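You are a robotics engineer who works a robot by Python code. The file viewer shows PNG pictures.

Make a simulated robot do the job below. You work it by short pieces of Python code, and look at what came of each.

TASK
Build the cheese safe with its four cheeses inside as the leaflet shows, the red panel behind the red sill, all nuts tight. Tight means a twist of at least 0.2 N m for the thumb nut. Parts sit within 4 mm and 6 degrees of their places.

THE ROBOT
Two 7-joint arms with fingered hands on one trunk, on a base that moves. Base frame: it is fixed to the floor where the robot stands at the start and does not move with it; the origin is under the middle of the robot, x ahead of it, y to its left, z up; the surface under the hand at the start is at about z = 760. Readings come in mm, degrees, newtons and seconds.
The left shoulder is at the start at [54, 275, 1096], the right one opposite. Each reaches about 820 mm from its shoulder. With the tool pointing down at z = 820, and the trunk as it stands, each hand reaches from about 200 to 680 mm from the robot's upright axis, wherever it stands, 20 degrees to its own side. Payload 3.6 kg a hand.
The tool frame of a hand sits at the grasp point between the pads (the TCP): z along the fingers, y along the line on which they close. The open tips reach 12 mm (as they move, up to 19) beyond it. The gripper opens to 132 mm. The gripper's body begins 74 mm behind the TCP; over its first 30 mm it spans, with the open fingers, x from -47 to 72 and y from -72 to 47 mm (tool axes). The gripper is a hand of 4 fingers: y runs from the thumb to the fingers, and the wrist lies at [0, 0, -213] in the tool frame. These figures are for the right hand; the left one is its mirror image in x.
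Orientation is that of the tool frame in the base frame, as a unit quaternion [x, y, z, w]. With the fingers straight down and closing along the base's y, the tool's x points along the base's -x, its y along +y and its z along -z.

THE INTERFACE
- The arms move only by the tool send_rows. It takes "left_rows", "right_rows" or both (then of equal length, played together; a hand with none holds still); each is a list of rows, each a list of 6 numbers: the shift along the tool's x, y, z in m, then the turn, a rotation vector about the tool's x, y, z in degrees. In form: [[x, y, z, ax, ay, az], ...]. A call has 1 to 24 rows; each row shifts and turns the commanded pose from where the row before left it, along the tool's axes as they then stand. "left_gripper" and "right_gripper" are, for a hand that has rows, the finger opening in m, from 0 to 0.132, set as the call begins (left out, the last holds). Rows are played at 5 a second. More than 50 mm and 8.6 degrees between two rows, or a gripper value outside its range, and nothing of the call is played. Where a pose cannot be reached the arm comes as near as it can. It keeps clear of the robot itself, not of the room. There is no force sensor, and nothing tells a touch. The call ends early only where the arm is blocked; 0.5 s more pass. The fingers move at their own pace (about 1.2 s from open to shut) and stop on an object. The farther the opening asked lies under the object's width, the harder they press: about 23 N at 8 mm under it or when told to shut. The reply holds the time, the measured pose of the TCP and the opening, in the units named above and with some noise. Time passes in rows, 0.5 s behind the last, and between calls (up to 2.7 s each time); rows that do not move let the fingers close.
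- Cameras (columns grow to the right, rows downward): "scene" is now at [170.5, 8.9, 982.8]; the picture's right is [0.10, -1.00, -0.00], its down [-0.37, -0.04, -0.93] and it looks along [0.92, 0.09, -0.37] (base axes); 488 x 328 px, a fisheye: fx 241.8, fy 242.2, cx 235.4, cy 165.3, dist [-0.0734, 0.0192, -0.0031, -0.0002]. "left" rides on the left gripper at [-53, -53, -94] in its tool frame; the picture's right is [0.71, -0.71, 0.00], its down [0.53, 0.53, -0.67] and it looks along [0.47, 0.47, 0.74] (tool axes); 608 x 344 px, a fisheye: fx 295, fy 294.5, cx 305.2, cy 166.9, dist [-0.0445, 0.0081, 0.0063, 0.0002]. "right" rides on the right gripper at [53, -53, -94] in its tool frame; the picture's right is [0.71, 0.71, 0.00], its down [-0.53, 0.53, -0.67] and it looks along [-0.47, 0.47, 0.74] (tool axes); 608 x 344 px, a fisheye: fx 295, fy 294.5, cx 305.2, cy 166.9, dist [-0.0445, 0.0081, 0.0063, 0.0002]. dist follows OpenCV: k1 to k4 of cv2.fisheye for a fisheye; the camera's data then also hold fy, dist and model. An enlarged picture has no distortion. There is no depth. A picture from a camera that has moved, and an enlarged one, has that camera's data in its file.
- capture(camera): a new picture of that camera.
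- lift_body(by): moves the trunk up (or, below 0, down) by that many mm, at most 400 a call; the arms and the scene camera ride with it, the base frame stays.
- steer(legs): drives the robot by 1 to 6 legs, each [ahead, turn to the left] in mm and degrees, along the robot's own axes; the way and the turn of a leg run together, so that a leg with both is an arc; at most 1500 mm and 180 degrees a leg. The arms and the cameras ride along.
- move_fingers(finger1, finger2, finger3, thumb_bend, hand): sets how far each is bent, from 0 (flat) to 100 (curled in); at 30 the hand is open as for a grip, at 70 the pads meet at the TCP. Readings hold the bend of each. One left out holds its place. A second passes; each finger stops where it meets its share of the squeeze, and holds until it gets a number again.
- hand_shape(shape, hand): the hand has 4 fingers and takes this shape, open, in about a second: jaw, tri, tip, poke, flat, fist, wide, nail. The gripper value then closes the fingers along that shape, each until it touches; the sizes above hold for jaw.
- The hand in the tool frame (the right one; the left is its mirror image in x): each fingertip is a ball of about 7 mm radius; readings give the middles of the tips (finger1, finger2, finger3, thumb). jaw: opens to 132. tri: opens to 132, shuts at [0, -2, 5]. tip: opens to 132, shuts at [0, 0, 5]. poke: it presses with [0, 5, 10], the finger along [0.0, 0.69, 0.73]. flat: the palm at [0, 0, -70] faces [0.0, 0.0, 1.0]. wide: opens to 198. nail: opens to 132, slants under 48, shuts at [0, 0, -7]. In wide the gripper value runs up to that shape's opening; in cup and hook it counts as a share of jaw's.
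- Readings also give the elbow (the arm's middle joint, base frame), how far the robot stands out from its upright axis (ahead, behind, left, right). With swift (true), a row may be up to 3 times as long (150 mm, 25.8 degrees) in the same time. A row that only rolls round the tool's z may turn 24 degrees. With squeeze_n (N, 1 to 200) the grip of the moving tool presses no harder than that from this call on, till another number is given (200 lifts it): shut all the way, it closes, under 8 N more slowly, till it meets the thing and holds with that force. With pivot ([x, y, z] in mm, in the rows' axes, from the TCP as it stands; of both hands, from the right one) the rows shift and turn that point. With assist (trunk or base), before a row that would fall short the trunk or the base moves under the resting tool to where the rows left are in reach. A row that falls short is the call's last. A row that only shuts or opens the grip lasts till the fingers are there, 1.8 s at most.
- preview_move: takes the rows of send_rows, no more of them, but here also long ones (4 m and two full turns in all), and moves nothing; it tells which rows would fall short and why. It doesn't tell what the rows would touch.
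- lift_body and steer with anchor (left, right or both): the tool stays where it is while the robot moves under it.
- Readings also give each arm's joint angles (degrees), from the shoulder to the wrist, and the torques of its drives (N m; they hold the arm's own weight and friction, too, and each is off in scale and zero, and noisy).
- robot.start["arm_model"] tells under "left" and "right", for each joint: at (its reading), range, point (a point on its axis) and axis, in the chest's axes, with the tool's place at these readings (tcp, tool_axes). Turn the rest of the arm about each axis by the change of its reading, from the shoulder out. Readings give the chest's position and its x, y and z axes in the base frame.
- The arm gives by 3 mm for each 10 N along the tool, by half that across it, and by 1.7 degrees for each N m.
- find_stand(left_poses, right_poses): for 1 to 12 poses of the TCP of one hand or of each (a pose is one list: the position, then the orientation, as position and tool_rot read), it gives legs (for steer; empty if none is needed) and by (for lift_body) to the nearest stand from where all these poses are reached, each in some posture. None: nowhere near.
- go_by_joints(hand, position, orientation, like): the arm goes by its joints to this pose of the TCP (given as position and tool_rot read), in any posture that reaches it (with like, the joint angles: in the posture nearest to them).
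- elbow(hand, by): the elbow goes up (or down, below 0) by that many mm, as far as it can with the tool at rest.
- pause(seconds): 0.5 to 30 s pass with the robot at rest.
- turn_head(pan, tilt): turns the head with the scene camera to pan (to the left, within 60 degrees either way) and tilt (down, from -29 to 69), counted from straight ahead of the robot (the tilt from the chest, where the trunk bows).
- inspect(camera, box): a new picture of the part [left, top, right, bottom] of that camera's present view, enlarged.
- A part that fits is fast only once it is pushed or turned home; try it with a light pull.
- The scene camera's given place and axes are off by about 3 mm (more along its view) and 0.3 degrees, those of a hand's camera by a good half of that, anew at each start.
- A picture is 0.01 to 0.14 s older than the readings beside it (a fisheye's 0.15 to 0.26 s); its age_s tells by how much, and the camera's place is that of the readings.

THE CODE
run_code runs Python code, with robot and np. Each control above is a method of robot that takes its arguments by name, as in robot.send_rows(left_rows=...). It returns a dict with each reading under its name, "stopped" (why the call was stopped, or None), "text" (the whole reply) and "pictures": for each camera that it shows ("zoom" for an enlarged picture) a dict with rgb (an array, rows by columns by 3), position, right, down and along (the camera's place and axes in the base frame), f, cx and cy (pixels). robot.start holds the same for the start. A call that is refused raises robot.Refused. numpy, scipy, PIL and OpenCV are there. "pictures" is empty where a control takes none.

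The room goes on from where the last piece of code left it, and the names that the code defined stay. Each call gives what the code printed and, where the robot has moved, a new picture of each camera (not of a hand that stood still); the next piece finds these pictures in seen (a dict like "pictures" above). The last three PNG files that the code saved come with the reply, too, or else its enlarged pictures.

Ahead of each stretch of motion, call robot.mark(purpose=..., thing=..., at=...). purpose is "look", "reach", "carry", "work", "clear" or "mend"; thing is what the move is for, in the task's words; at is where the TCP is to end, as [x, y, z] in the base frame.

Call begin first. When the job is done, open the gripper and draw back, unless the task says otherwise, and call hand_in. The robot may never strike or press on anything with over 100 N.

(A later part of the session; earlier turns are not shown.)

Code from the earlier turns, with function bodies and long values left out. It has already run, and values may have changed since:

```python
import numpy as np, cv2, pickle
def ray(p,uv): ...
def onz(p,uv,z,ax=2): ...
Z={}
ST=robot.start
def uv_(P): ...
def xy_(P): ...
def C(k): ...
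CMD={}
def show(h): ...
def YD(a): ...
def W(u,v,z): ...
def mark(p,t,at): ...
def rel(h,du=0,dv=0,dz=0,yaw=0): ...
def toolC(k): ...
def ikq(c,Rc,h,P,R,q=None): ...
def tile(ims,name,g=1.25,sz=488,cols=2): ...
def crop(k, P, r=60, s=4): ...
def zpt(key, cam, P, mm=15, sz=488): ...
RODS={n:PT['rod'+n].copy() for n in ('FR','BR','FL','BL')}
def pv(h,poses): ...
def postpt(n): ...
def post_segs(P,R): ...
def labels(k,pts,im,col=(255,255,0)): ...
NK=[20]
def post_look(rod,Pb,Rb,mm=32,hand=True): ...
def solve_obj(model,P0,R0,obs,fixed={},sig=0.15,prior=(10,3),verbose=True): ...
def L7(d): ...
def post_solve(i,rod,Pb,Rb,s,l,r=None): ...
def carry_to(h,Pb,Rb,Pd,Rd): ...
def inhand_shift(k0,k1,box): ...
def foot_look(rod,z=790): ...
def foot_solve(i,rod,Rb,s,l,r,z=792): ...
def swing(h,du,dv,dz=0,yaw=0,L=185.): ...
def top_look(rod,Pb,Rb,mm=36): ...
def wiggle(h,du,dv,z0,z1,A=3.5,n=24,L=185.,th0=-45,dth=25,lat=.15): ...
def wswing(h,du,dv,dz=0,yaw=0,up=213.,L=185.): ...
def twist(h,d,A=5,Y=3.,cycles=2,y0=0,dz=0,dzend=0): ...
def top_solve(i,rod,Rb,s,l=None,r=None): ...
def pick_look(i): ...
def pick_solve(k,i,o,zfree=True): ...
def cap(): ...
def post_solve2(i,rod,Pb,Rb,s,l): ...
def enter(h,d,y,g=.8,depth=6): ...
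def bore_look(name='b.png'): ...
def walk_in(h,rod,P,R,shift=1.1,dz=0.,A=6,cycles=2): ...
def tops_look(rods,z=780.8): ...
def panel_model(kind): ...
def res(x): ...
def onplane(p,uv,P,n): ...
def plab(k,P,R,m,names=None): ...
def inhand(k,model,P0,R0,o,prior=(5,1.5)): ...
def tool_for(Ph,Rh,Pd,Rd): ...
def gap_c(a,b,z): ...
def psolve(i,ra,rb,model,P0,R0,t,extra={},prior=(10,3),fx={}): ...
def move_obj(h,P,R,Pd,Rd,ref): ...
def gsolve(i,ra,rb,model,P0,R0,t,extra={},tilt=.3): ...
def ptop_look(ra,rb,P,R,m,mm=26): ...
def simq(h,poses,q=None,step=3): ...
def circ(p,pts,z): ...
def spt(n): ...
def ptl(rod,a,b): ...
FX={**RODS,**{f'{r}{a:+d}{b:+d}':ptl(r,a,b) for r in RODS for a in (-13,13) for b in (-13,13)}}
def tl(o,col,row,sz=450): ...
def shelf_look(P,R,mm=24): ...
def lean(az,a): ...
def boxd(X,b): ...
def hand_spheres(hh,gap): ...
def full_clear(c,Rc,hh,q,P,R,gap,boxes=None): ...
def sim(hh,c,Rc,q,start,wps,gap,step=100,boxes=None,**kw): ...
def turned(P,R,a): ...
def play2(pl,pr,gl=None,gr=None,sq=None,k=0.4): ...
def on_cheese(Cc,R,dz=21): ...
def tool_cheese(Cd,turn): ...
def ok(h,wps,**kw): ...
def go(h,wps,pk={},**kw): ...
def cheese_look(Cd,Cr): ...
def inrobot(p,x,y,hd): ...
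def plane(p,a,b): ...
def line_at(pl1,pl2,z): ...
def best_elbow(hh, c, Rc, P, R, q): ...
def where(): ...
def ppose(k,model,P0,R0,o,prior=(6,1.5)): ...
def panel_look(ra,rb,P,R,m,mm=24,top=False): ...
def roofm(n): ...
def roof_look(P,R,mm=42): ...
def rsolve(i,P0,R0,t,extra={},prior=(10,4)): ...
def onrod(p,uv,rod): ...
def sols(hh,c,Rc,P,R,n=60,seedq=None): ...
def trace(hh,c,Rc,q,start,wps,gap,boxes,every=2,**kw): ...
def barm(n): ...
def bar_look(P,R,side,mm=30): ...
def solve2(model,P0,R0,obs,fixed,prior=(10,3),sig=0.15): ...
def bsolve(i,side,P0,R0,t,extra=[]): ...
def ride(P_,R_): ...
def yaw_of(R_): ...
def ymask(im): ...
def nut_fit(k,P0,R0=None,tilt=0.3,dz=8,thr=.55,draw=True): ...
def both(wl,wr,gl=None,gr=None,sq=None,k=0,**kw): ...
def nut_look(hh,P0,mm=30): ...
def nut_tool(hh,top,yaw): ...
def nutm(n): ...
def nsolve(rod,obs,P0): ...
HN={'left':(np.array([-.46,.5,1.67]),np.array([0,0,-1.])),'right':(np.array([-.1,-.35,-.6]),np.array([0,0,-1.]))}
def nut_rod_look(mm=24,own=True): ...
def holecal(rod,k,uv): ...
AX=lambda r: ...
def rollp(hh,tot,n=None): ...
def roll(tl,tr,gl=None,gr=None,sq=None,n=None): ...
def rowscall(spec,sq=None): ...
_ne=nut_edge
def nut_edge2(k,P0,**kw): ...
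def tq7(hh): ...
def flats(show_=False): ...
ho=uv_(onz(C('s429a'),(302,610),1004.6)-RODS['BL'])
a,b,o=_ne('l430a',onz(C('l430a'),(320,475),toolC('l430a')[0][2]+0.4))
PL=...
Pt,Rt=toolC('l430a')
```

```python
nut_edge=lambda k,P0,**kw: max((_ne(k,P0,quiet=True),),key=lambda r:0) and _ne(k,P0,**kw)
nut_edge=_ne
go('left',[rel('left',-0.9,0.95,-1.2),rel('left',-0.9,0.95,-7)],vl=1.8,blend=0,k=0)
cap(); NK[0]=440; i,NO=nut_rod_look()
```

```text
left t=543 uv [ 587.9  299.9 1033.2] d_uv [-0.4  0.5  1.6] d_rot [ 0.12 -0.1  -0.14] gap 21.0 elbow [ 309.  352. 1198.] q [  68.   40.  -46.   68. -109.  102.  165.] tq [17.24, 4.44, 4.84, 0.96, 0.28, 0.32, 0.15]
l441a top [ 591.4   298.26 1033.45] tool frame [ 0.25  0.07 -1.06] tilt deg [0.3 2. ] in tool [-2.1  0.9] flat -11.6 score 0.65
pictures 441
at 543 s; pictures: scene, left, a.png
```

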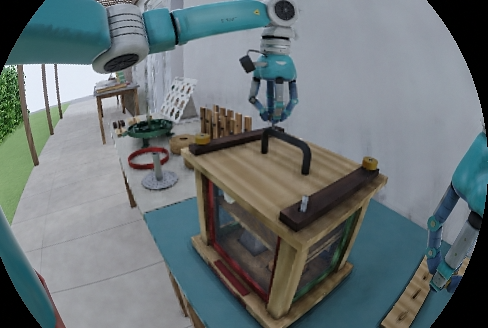

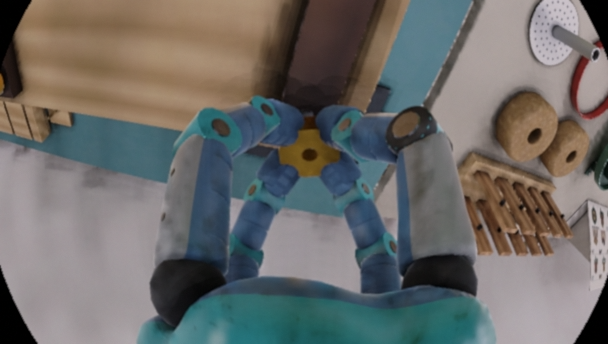

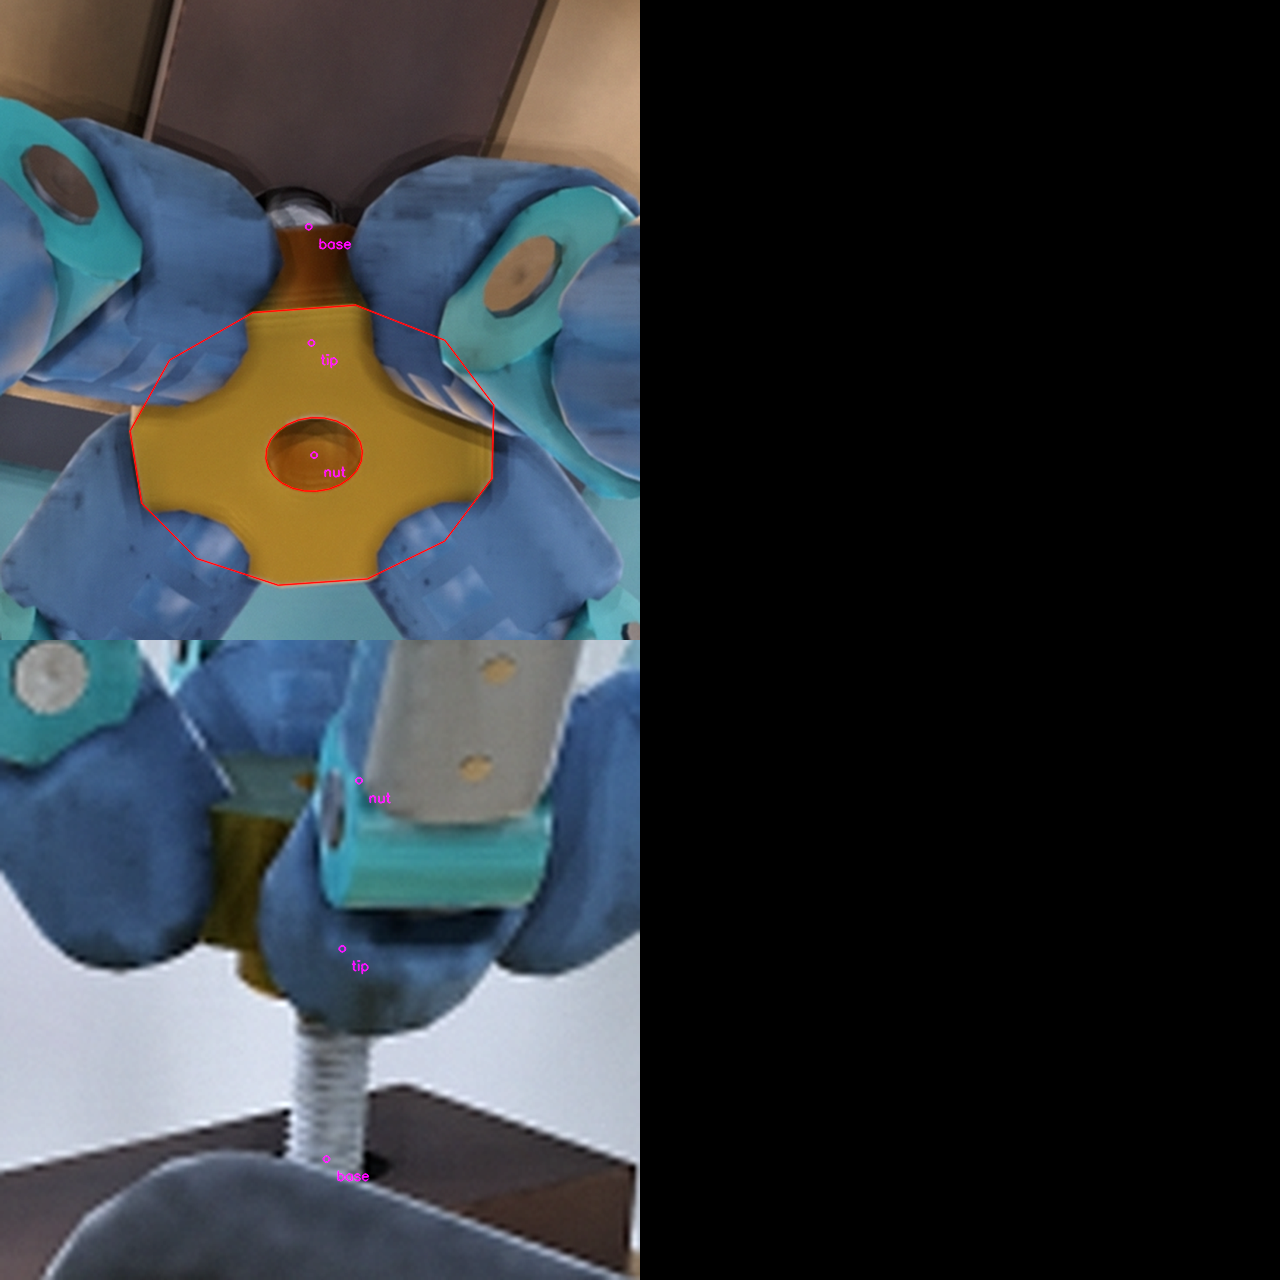

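```python
FX['BLbar']=onz(C('s430a'),(626,1193-640),1004.6); print(uv_(FX['BLbar']-RODS['BL']))
p=C('s430a'); d=ray(p,(626,553)); X=RODS['BL']+xy_([20,-13,-16.3]); FX['BLbar']=p['position']+d*((X-p['position'])@d)
PL=nsolve('BL',[('l441a','c',(314,454)),('l441a','BLhole',(299,230)),('s441a','c',(337,141)),('s441a','BLbar',(634,523)),('s441a',AX('BL'),(333,405)),('s441a',AX('BL'),(327,500))],RODS['BL']+[0,0,13])
Pt,Rt=toolC('l441a'); print('in tool',((PL-Pt)@Rt).round(2)); print(ST['left_fingertips'],ST['left_bend'])
```

```text
[ 18.45 -14.52 -16.28]
sd [0.3  0.31 0.27 1.   1.   1.  ] off: []
BL nut top from rod tip [-1.3   0.01 12.89]
in tool [-0.63 -0.95 -2.44]
[[-12.9, 0.1, 2.7], [-0.2, 13.3, 3.0], [11.9, -0.3, 2.8], [0.5, -12.8, 3.0]] [68.0, 67.0, 67.0, 64.0]
at 543 s; pictures: none, as the robot has not moved
```

```python
go('left',[rel('left',1.0,-0.2,0),rel('left',1.0,-0.2,-4)],vl=1.3,blend=0,k=0)
cap(); i,NO=nut_rod_look(); print(ST['left_fingertips'])
```

```text
left t=545 uv [ 590.8  299.6 1027.1] d_uv [ 1.5  0.4 -0.5] d_rot [ 0.12 -0.1  -0.14] gap 21.0 elbow [ 308.  349. 1196.] q [  68.   40.  -47.   68. -109.  101.  164.] tq [17.94, 4.62, 5.18, 0.96, 0.23, 0.03, 0.19]
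l442a top [ 591.44  300.05 1028.7 ] tool frame [ 0.16  0.25 -0.95] tilt deg [0.6 1.1] in tool [-1.5  0.2] flat -10.4 score 0.61
pictures 442
[[-12.9, 0.1, 2.7], [-0.2, 13.3, 3.0], [11.4, 0.0, 3.6], [0.1, -12.0, 3.1]]
at 545 s; pictures: scene, left, a.png
```

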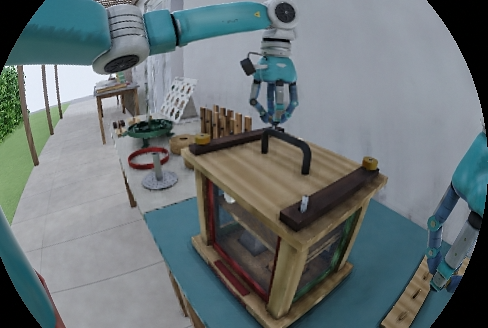

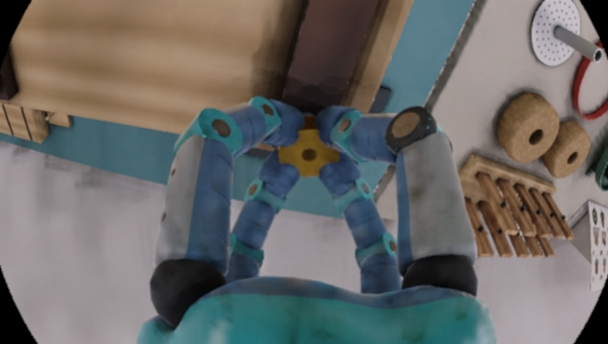

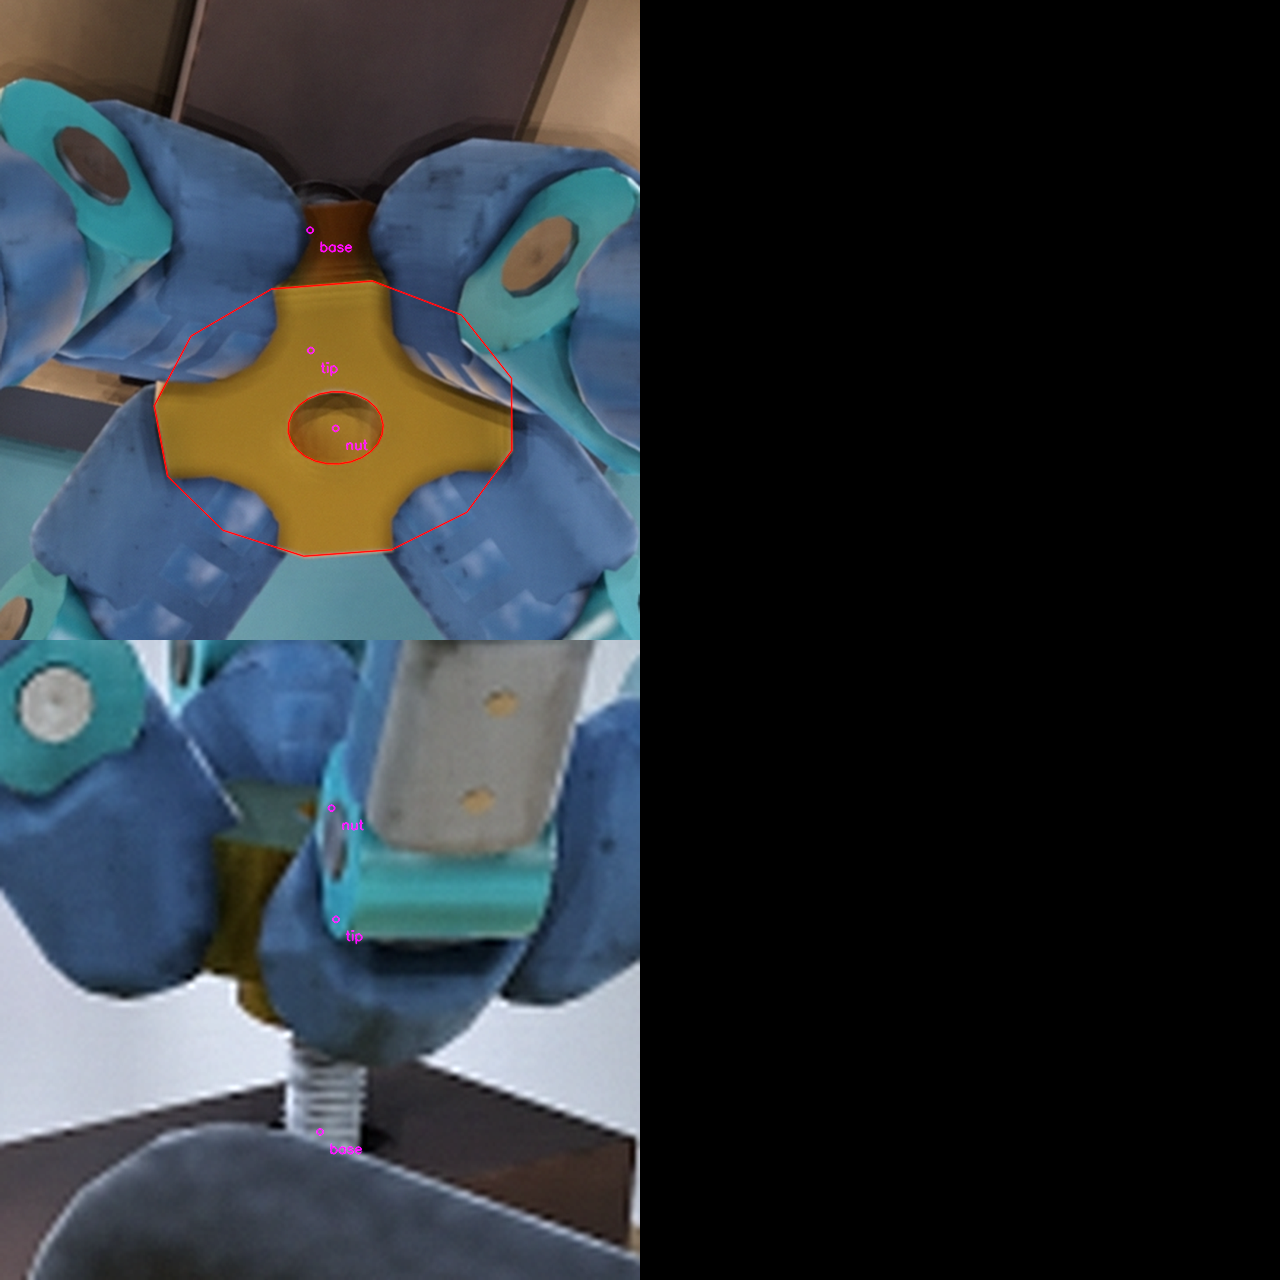

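```python
HN['right']=(np.array([-.28,-.2,1.0]),HN['right'][1])
wr3=[(W(445,-20,1062),YD(125)),(W(429.0,79.3,1053),YD(186))]
mark('carry','thumb nuts',RODS['FR']+[0,0,3])
both([rel('left',0.2,0,-7.6)],wr3,blend=50,va=8.3,vl=30,k=0)
cap(); ROD={'left':'BL','right':'FR'}; i,NO=nut_rod_look()
```

```text
left t=549 uv [ 590.2  299.8 1022.4] d_uv [0.7 0.6 2.4] d_rot [ 0.22 -0.05 -0.14] gap 21.3 elbow [ 307.  349. 1193.] q [  67.   40.  -47.   68. -110.  100.  164.] tq [17.03, 3.09, 4.52, 1.27, 0.54, -0.36, 0.19]
right t=549 uv [ 429.6   80.5 1052.7] d_uv [ 0.6  1.2 -0.3] d_rot [-0.   -0.11 -0.37] gap 20.4 elbow [ 514. -195. 1278.] q [  96.    6.  -75.   82.   92.  -88. -162.] tq [11.26, 2.37, 3.45, 0.54, -0.22, -0.04, 0.01]
l443a top [ 591.03  299.87 1023.19] tool frame [ 0.04  0.11 -0.94] tilt deg [0.9 0. ] in tool [-0.6 -0.6] flat -9.4 score 0.47
r443b top [ 428.13   79.45 1052.62] tool frame [-0.88 -0.46  1.02] tilt deg [ 0.  -0.4] in tool [ 0.1 -0.6] flat -8.5 score 0.61
pictures 443
at 549 s; pictures: scene, right, left, a.png
```

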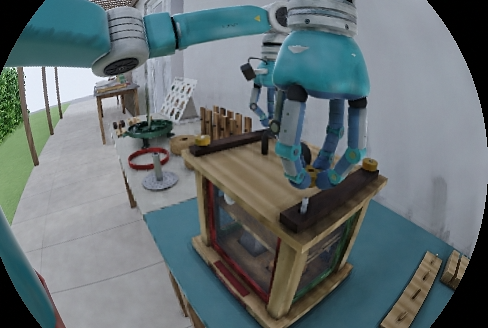

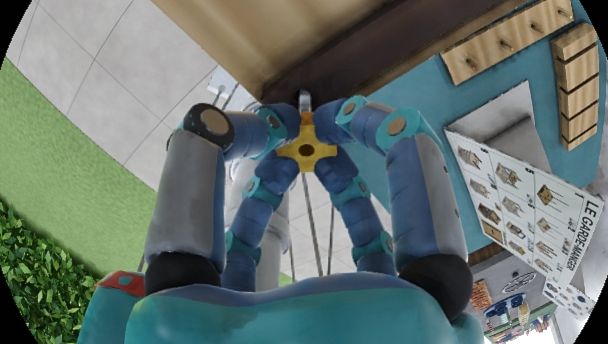

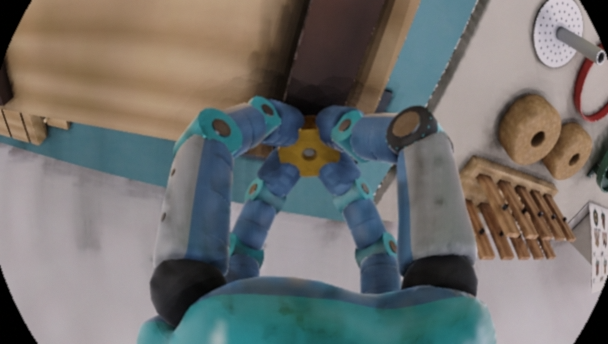

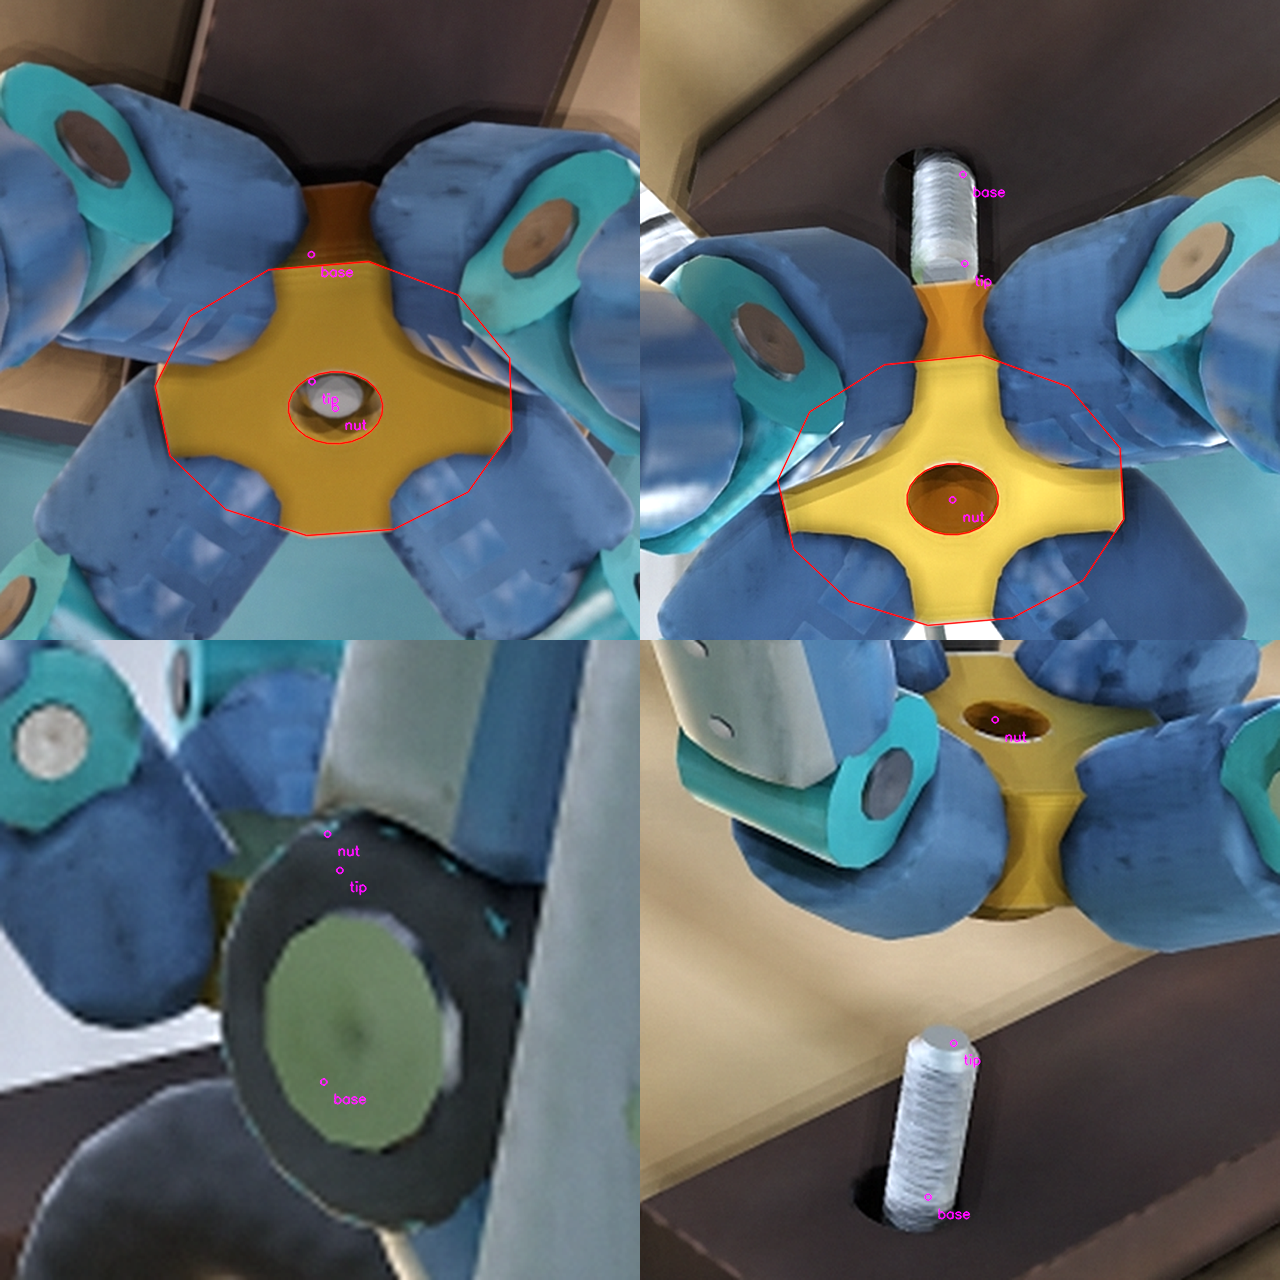

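```python
PR=nsolve('FR',[('r443b','c',(312,499)),('r443b','FR',(306,279)),('s443b','c',(366,82)),('s443b','FR',(304,397))],RODS['FR']+[0,0,31])
Pt,Rt=toolC('r443b'); print('in tool',((PR-Pt)@Rt).round(2)); FX['FRhole']=onz(C('r443b'),(290,189),1004.6); print(uv_(FX['FRhole']-RODS['FR']))
holecal('FR','s443b',(266,558)); print(uv_(FX['FRholeS']-RODS['FR']))
d=uv_(PR-RODS['FR'])
go('right',[rel('right',-d[0],-d[1],17-d[2],2)],vl=5,k=0)
cap(); i,NO=nut_rod_look()
```

```text
sd [0.22 0.25 0.22 1.   1.   1.  ] off: []
FR nut top from rod tip [ 0.2  -0.55 30.69]
in tool [-1.16 -0.08  1.6 ]
[ -1.1    0.9  -16.25]
[ -1.25   0.43 -16.78]
right t=550 uv [ 428.9   80.6 1039.6] d_uv [0.1 0.8 0.3] d_rot [ 0.    0.   -0.05] gap 20.6 elbow [ 514. -196. 1271.] q [  95.    5.  -76.   82.   91.  -86. -165.] tq [11.47, 2.08, 3.67, 0.47, -0.18, -0.09, 0.0]
l444a top [ 590.85  299.83 1023.4 ] tool frame [-0.08 -0.01 -1.16] tilt deg [ 1.3 -0.5] in tool [-0.4 -1.2] flat -9.3 score 0.44
r444b top [ 426.88   79.71 1037.76] tool frame [-0.87 -0.23  1.18] tilt deg [ 0.9 -0.8] in tool [-0.7 -0.9] flat -9.1 score 0.6
pictures 444
at 550 s; pictures: scene, right, a.png
```

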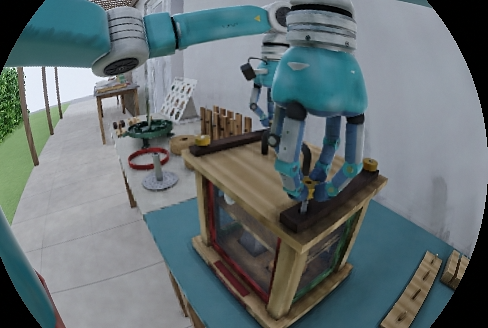

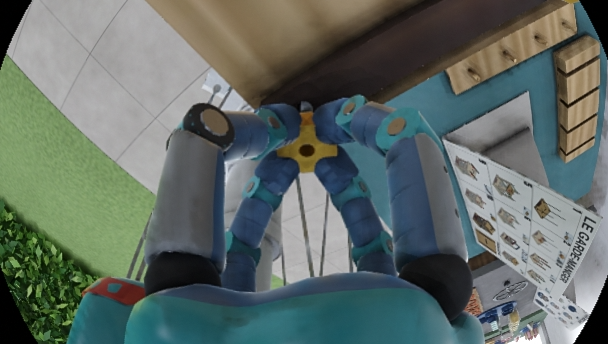

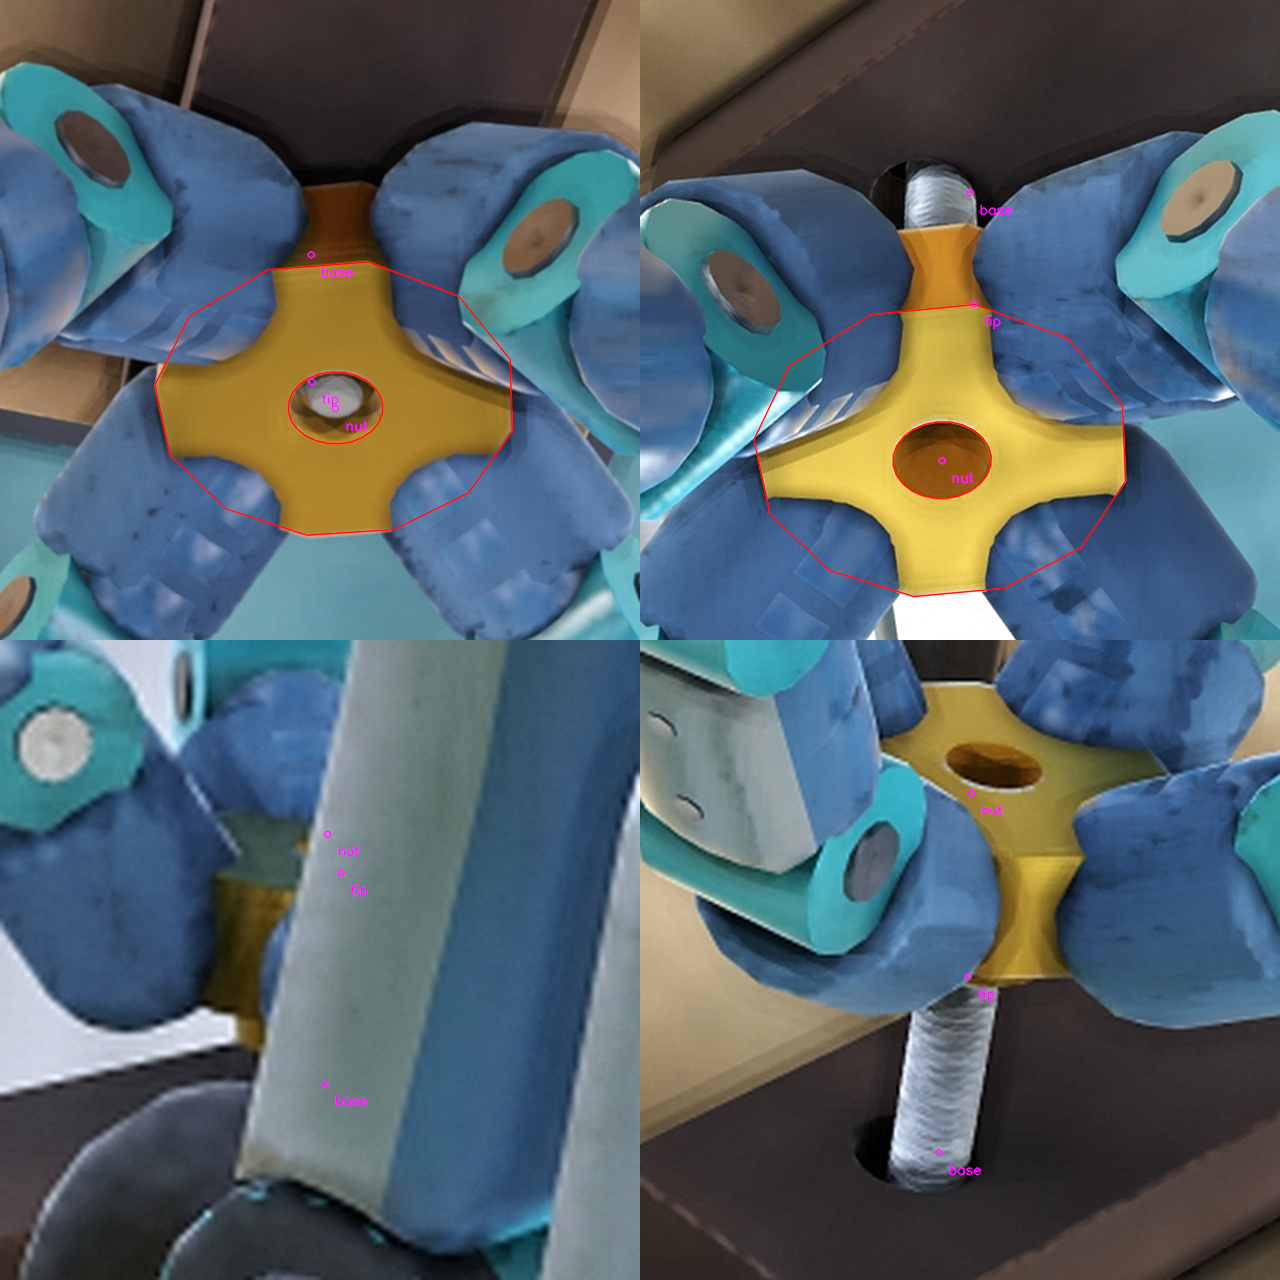

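```python
PR=nsolve('FR',[('r444b','c',(302,460)),('r444b','FRhole',(283,203)),('r444b',AX('FR'),(301,215)),('s444b','c',(354,127)),('s444b','FRholeS',(274,514)),('s444b',AX('FR'),(317,375)),('s444b',AX('FR'),(293,520))],RODS['FR']+[0,0,17])
d=uv_(PR-RODS['FR'])
if np.hypot(d[0],d[1])<1.3:
    go('right',[rel('right',-d[0]*.8,-d[1]*.8,-1.0),rel('right',-d[0]*.8,-d[1]*.8,10.5-d[2])],vl=1.8,blend=0,k=0)
    cap(); i,NO=nut_rod_look()
```

```text
sd [0.21 0.24 0.23 1.   1.   1.  ] off: []
FR nut top from rod tip [ 0.01  0.18 17.66]
right t=552 uv [ 429.1   80.9 1032. ] d_uv [ 0.3  1.2 -0.1] d_rot [ 0.    0.   -0.17] gap 20.1 elbow [ 515. -197. 1268.] q [  94.    5.  -76.   82.   90.  -86. -165.] tq [10.84, 2.14, 3.45, 0.88, -0.21, -0.04, 0.0]
l445a top [ 590.94  299.86 1023.32] tool frame [-0.    0.05 -1.08] tilt deg [0.9 0.7] in tool [-1.2 -0.3] flat -9.5 score 0.5
r445b top [ 428.36   79.15 1030.64] tool frame [-0.79 -0.34  0.99] tilt deg [ 0.4 -0.2] in tool [-0.3 -0.3] flat -9.2 score 0.59
pictures 445
at 552 s; pictures: scene, right, a.png
```

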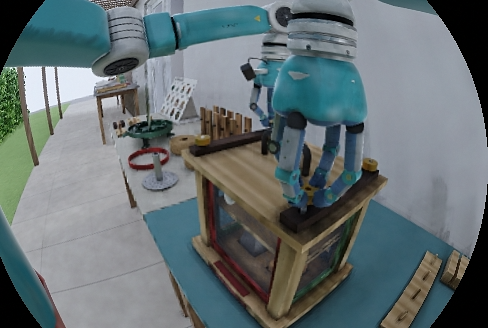

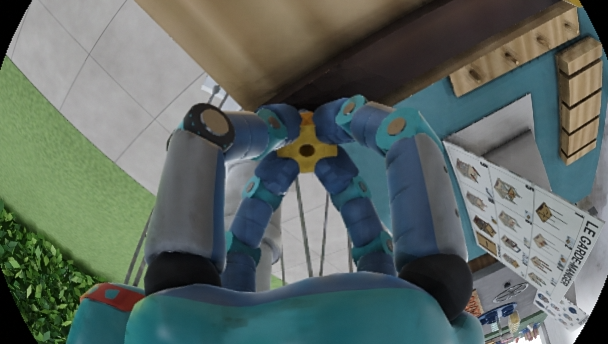

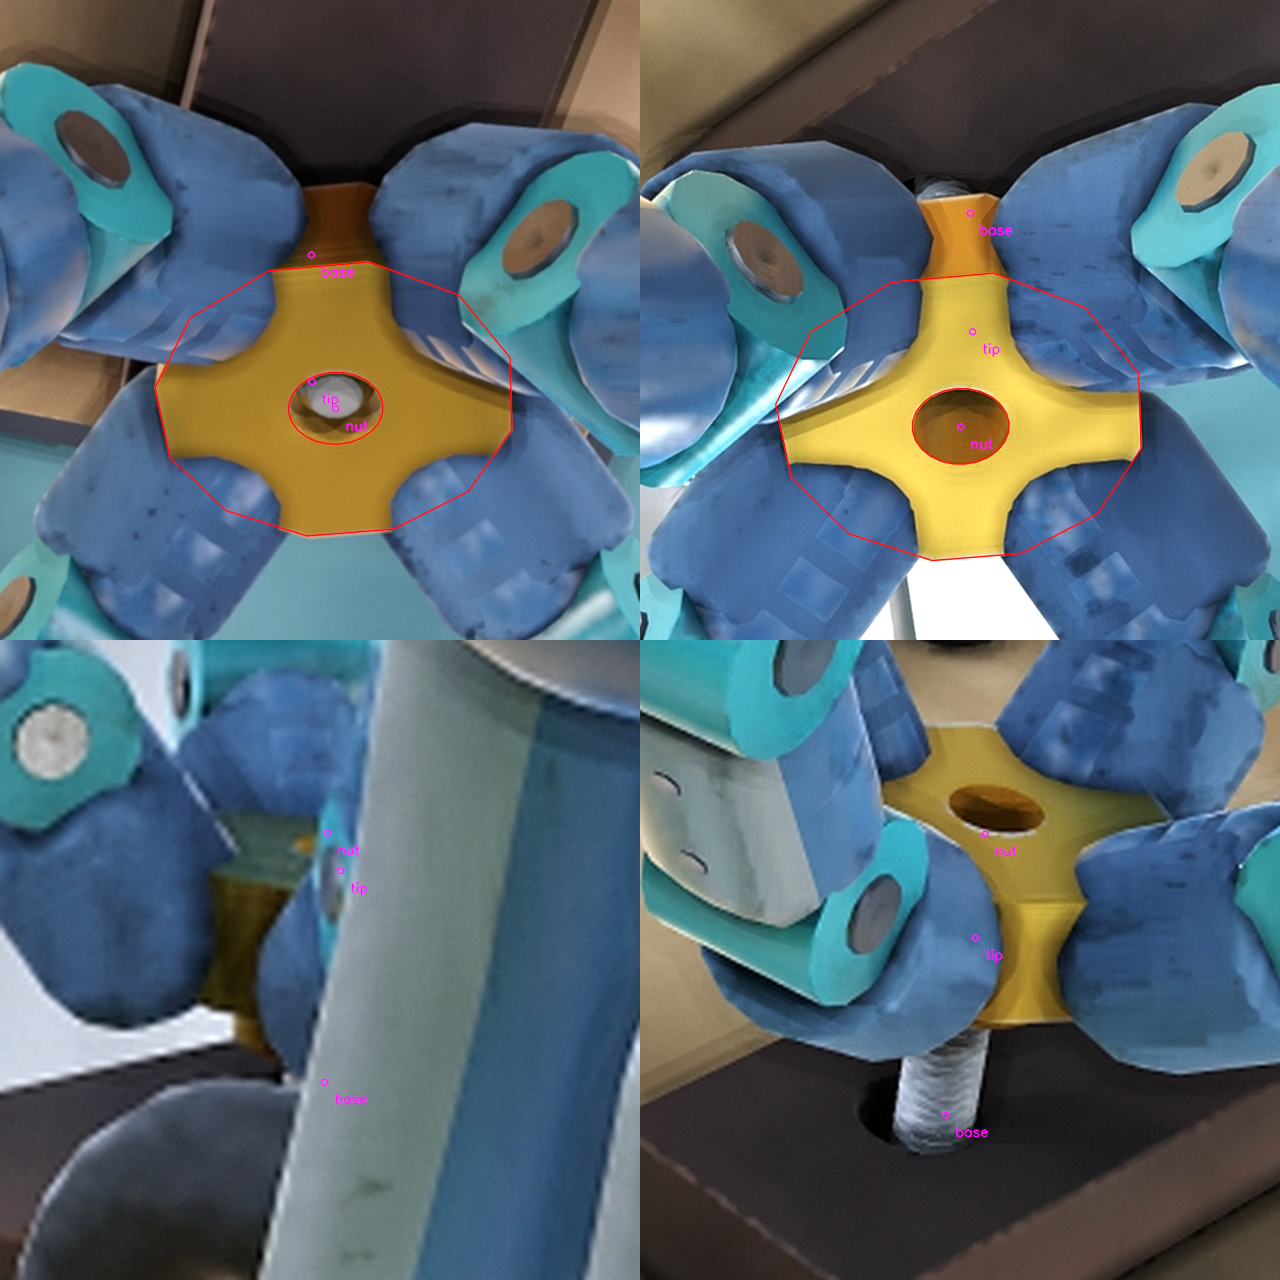

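```python
import inspect as _i
mark('carry','thumb nut',rel('right',0,0,-9.7)[0])
go('right',[rel('right',0,0,-9.7)],vl=1.8,blend=0,k=0)
cap(); i,NO=nut_rod_look()
for hh in ROD:
    print(hh,'top - rod',(uv_(NO[hh][0])-uv_(RODS[ROD[hh]])).round(2),'in tool',HN[hh][0].round(2), ST[hh+'_joint torques'])
```

```text
right t=554 uv [ 427.9   81.  1024.1] d_uv [-0.9  1.3  1.7] d_rot [-0.11  0.   -0.17] gap 20.0 elbow [ 513. -196. 1262.] q [  93.    5.  -77.   81.   90.  -85. -165.] tq [11.22, 2.88, 3.17, 0.31, -0.41, -0.27, 0.01]
l446a top [ 591.04  299.83 1023.2 ] tool frame [ 0.02  0.13 -1.05] tilt deg [ 1.1 -0.3] in tool [-0.4 -0.9] flat -9.1 score 0.44
r446b top [ 426.49   80.16 1022.31] tool frame [-0.98 -0.33  0.87] tilt deg [-1.6  0.6] in tool [1.5 0.7] flat -8.3 score 0.56
pictures 446
left top - rod [0.22 1.73 2.33] in tool [ 0.02  0.13 -1.05] [16.84, 3.32, 4.73, 1.41, 0.62, -0.21, 0.2]
right top - rod [-3.3   0.68  1.46] in tool [-0.98 -0.33  0.87] [11.22, 2.88, 3.17, 0.31, -0.41, -0.27, 0.01]
at 554 s; pictures: scene, right, a.png
```

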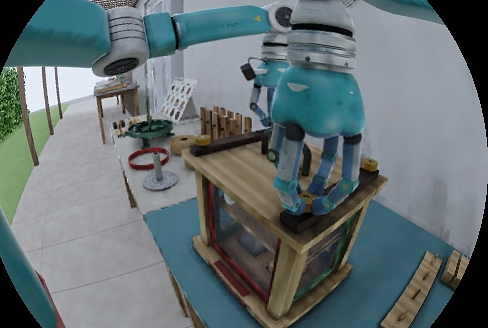

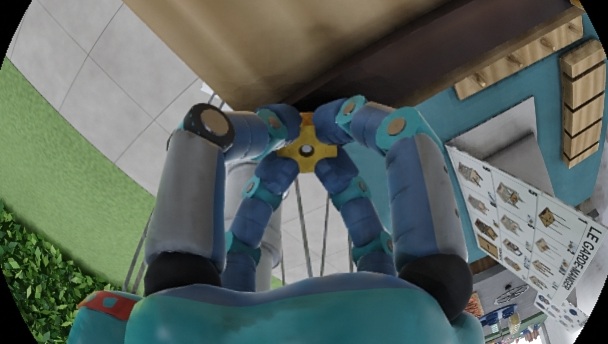

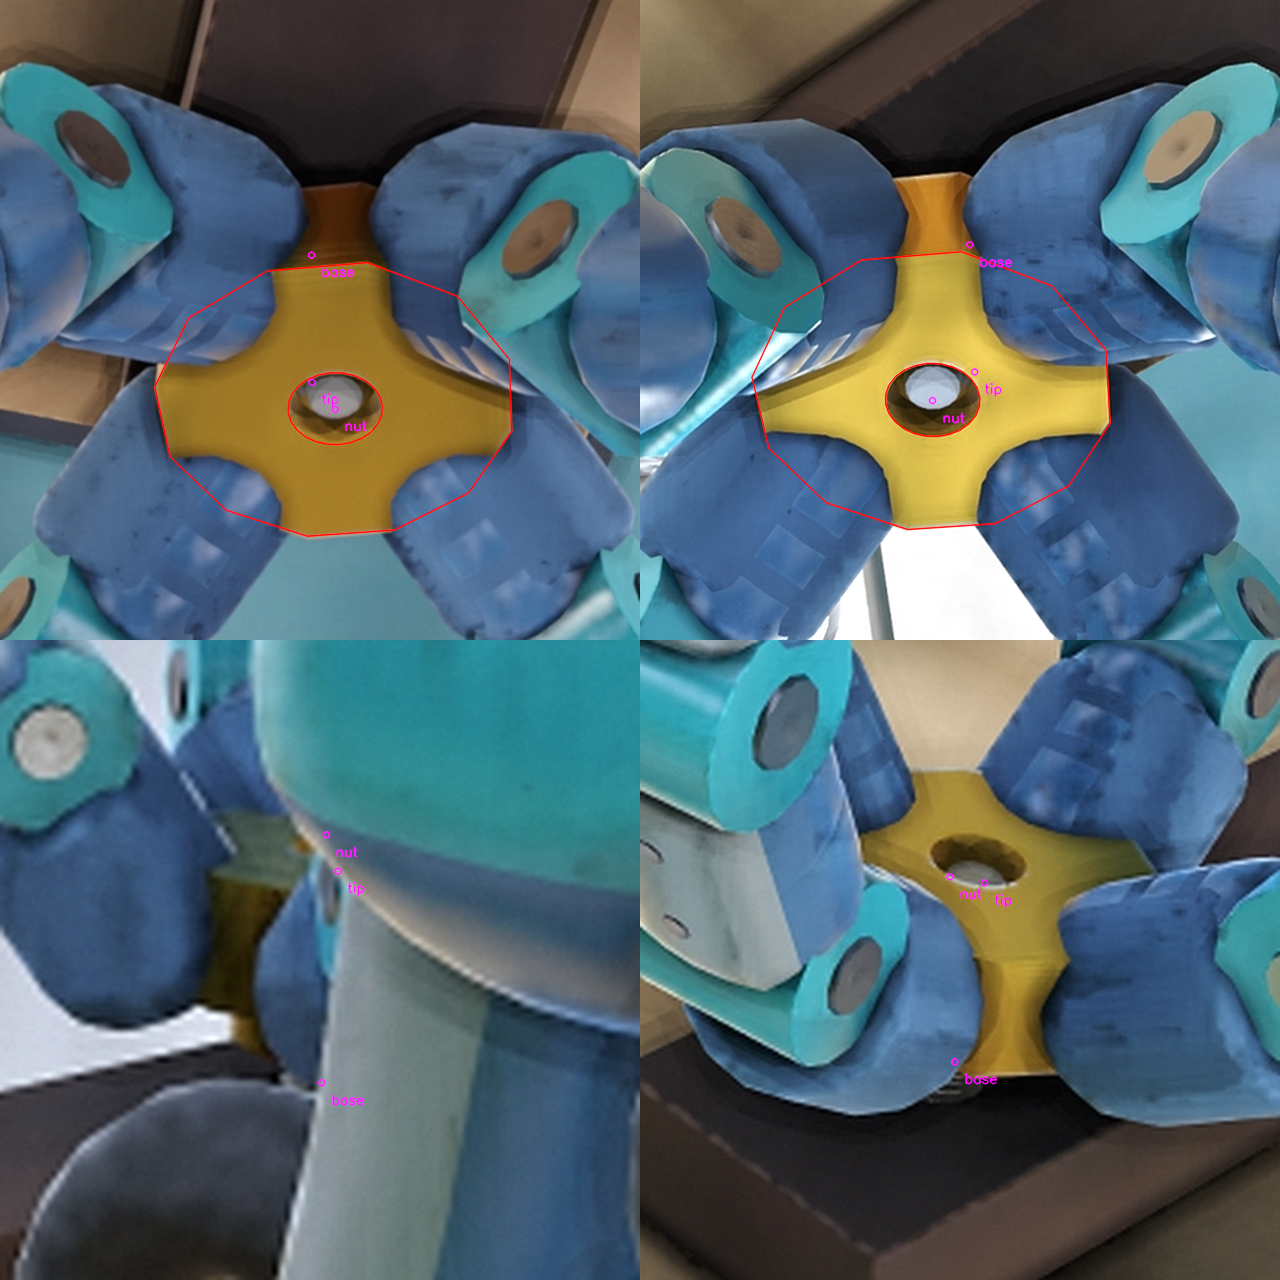

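```python
for hh in ROD: show(hh)
mark('work','thumb nuts',CMD['right'][0])
roll(326,326,n=16)
F=flats()
```

```text
left t=554 uv [ 590.2  299.8 1022.3] d_uv [0.7 0.6 2.3] d_rot [ 0.22 -0.05 -0.14] gap 21.5 elbow [ 307.  349. 1193.] q [  67.   40.  -47.   68. -110.  100.  164.] tq [16.84, 3.32, 4.73, 1.41, 0.62, -0.21, 0.2]
right t=554 uv [ 427.9   81.  1024.1] d_uv [-0.9  1.3  1.7] d_rot [-0.11  0.   -0.17] gap 20.0 elbow [ 513. -196. 1262.] q [  93.    5.  -77.   81.   90.  -85. -165.] tq [11.22, 2.88, 3.17, 0.31, -0.41, -0.27, 0.01]
left t=557 uv [ 589.8  299.8 1022.1] d_uv [0.3 0.6 2.1] d_rot [ 0.2  -0.18 -0.12] gap 22.0 elbow [ 307.  361. 1236.] q [  75.   45.  -65.   68.  -95.   91. -159.] tq [17.87, 5.23, 5.57, -0.36, -0.24, -0.19, 0.18]
right t=557 uv [ 429.1   79.7 1021.2] d_uv [ 0.3 -0.  -1.2] d_rot [-0.08 -0.14 -0.56] gap 20.8 elbow [ 514. -192. 1271.] q [ 96.   5. -79.  81.  93. -83. 162.] tq [10.82, 4.01, 3.38, 0.26, -0.27, -0.64, 0.02]
left flat -9.0 in tool [-0.15  0.09 -1.32] j7 -159.3 twist 0.01
right flat -7.8 in tool [-0.92 -0.    1.01] j7 161.7 twist 0.02
at 557 s; pictures: scene, right, left, a.png
```

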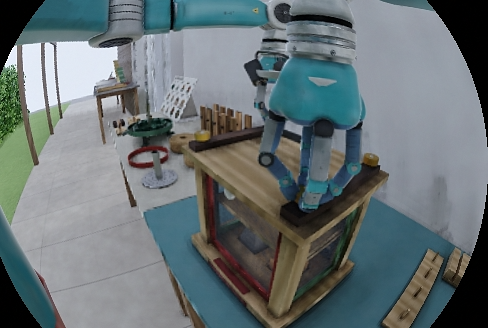

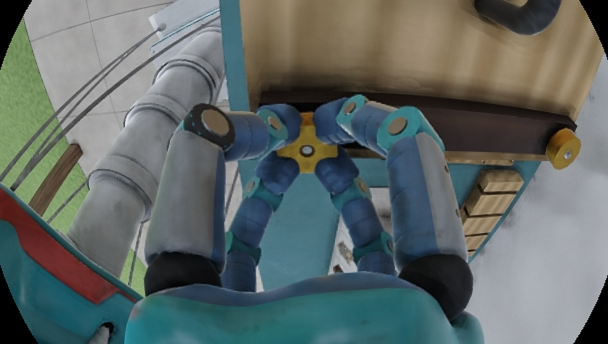

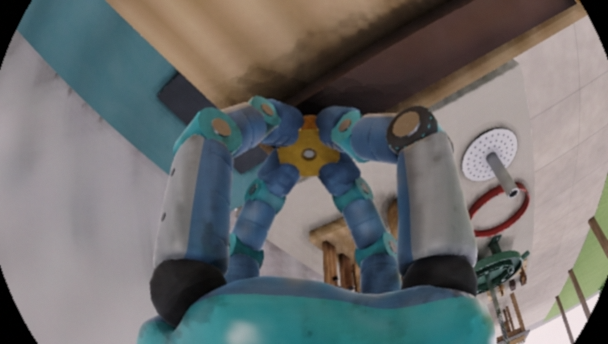

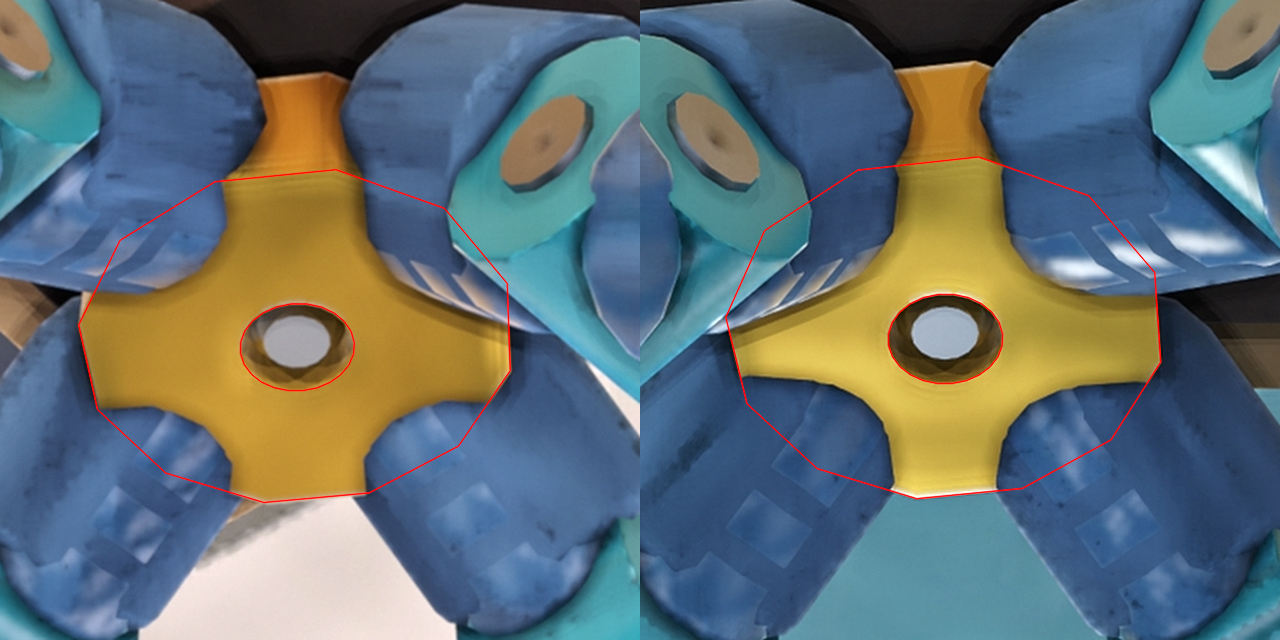

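```python
rowscall({'left':(38,[0,0,3.5],-328),'right':(38,[0,0,0.5],-326)})
F=flats()
for hh in ROD:
    print(hh,'nut offset in table frame',uv_(CMD[hh][1]@HN[hh][0]).round(2))
```

```text
left t=562 uv [ 590.1  301.5 1024.8] d_uv [0.6 2.3 1.3] d_rot [0.13 0.16 0.25] gap 38.3 elbow [ 306.  356. 1203.] q [  70.   42.  -51.   68. -105.   99.  168.] tq [18.18, 3.98, 4.85, 0.45, 0.24, 0.06, 0.14]
right t=562 uv [ 429.1   81.  1024.3] d_uv [0.3 1.3 1.4] d_rot [-0.23  0.12  0.19] gap 38.8 elbow [ 514. -195. 1258.] q [  94.    5.  -76.   81.   90.  -86. -165.] tq [10.41, 2.47, 3.41, 0.53, -0.23, 0.03, 0.0]
left flat 1.6 in tool [-1.75 -1.24 -2.3 ] j7 167.7 twist 0.05
right flat -0.7 in tool [-1.51 -0.97  2.66] j7 -164.9 twist 0.0
left nut offset in table frame [-1.93 -0.93  2.3 ]
right nut offset in table frame [-1.63  0.76 -2.66]
at 562 s; pictures: scene, right, left, a.png
```

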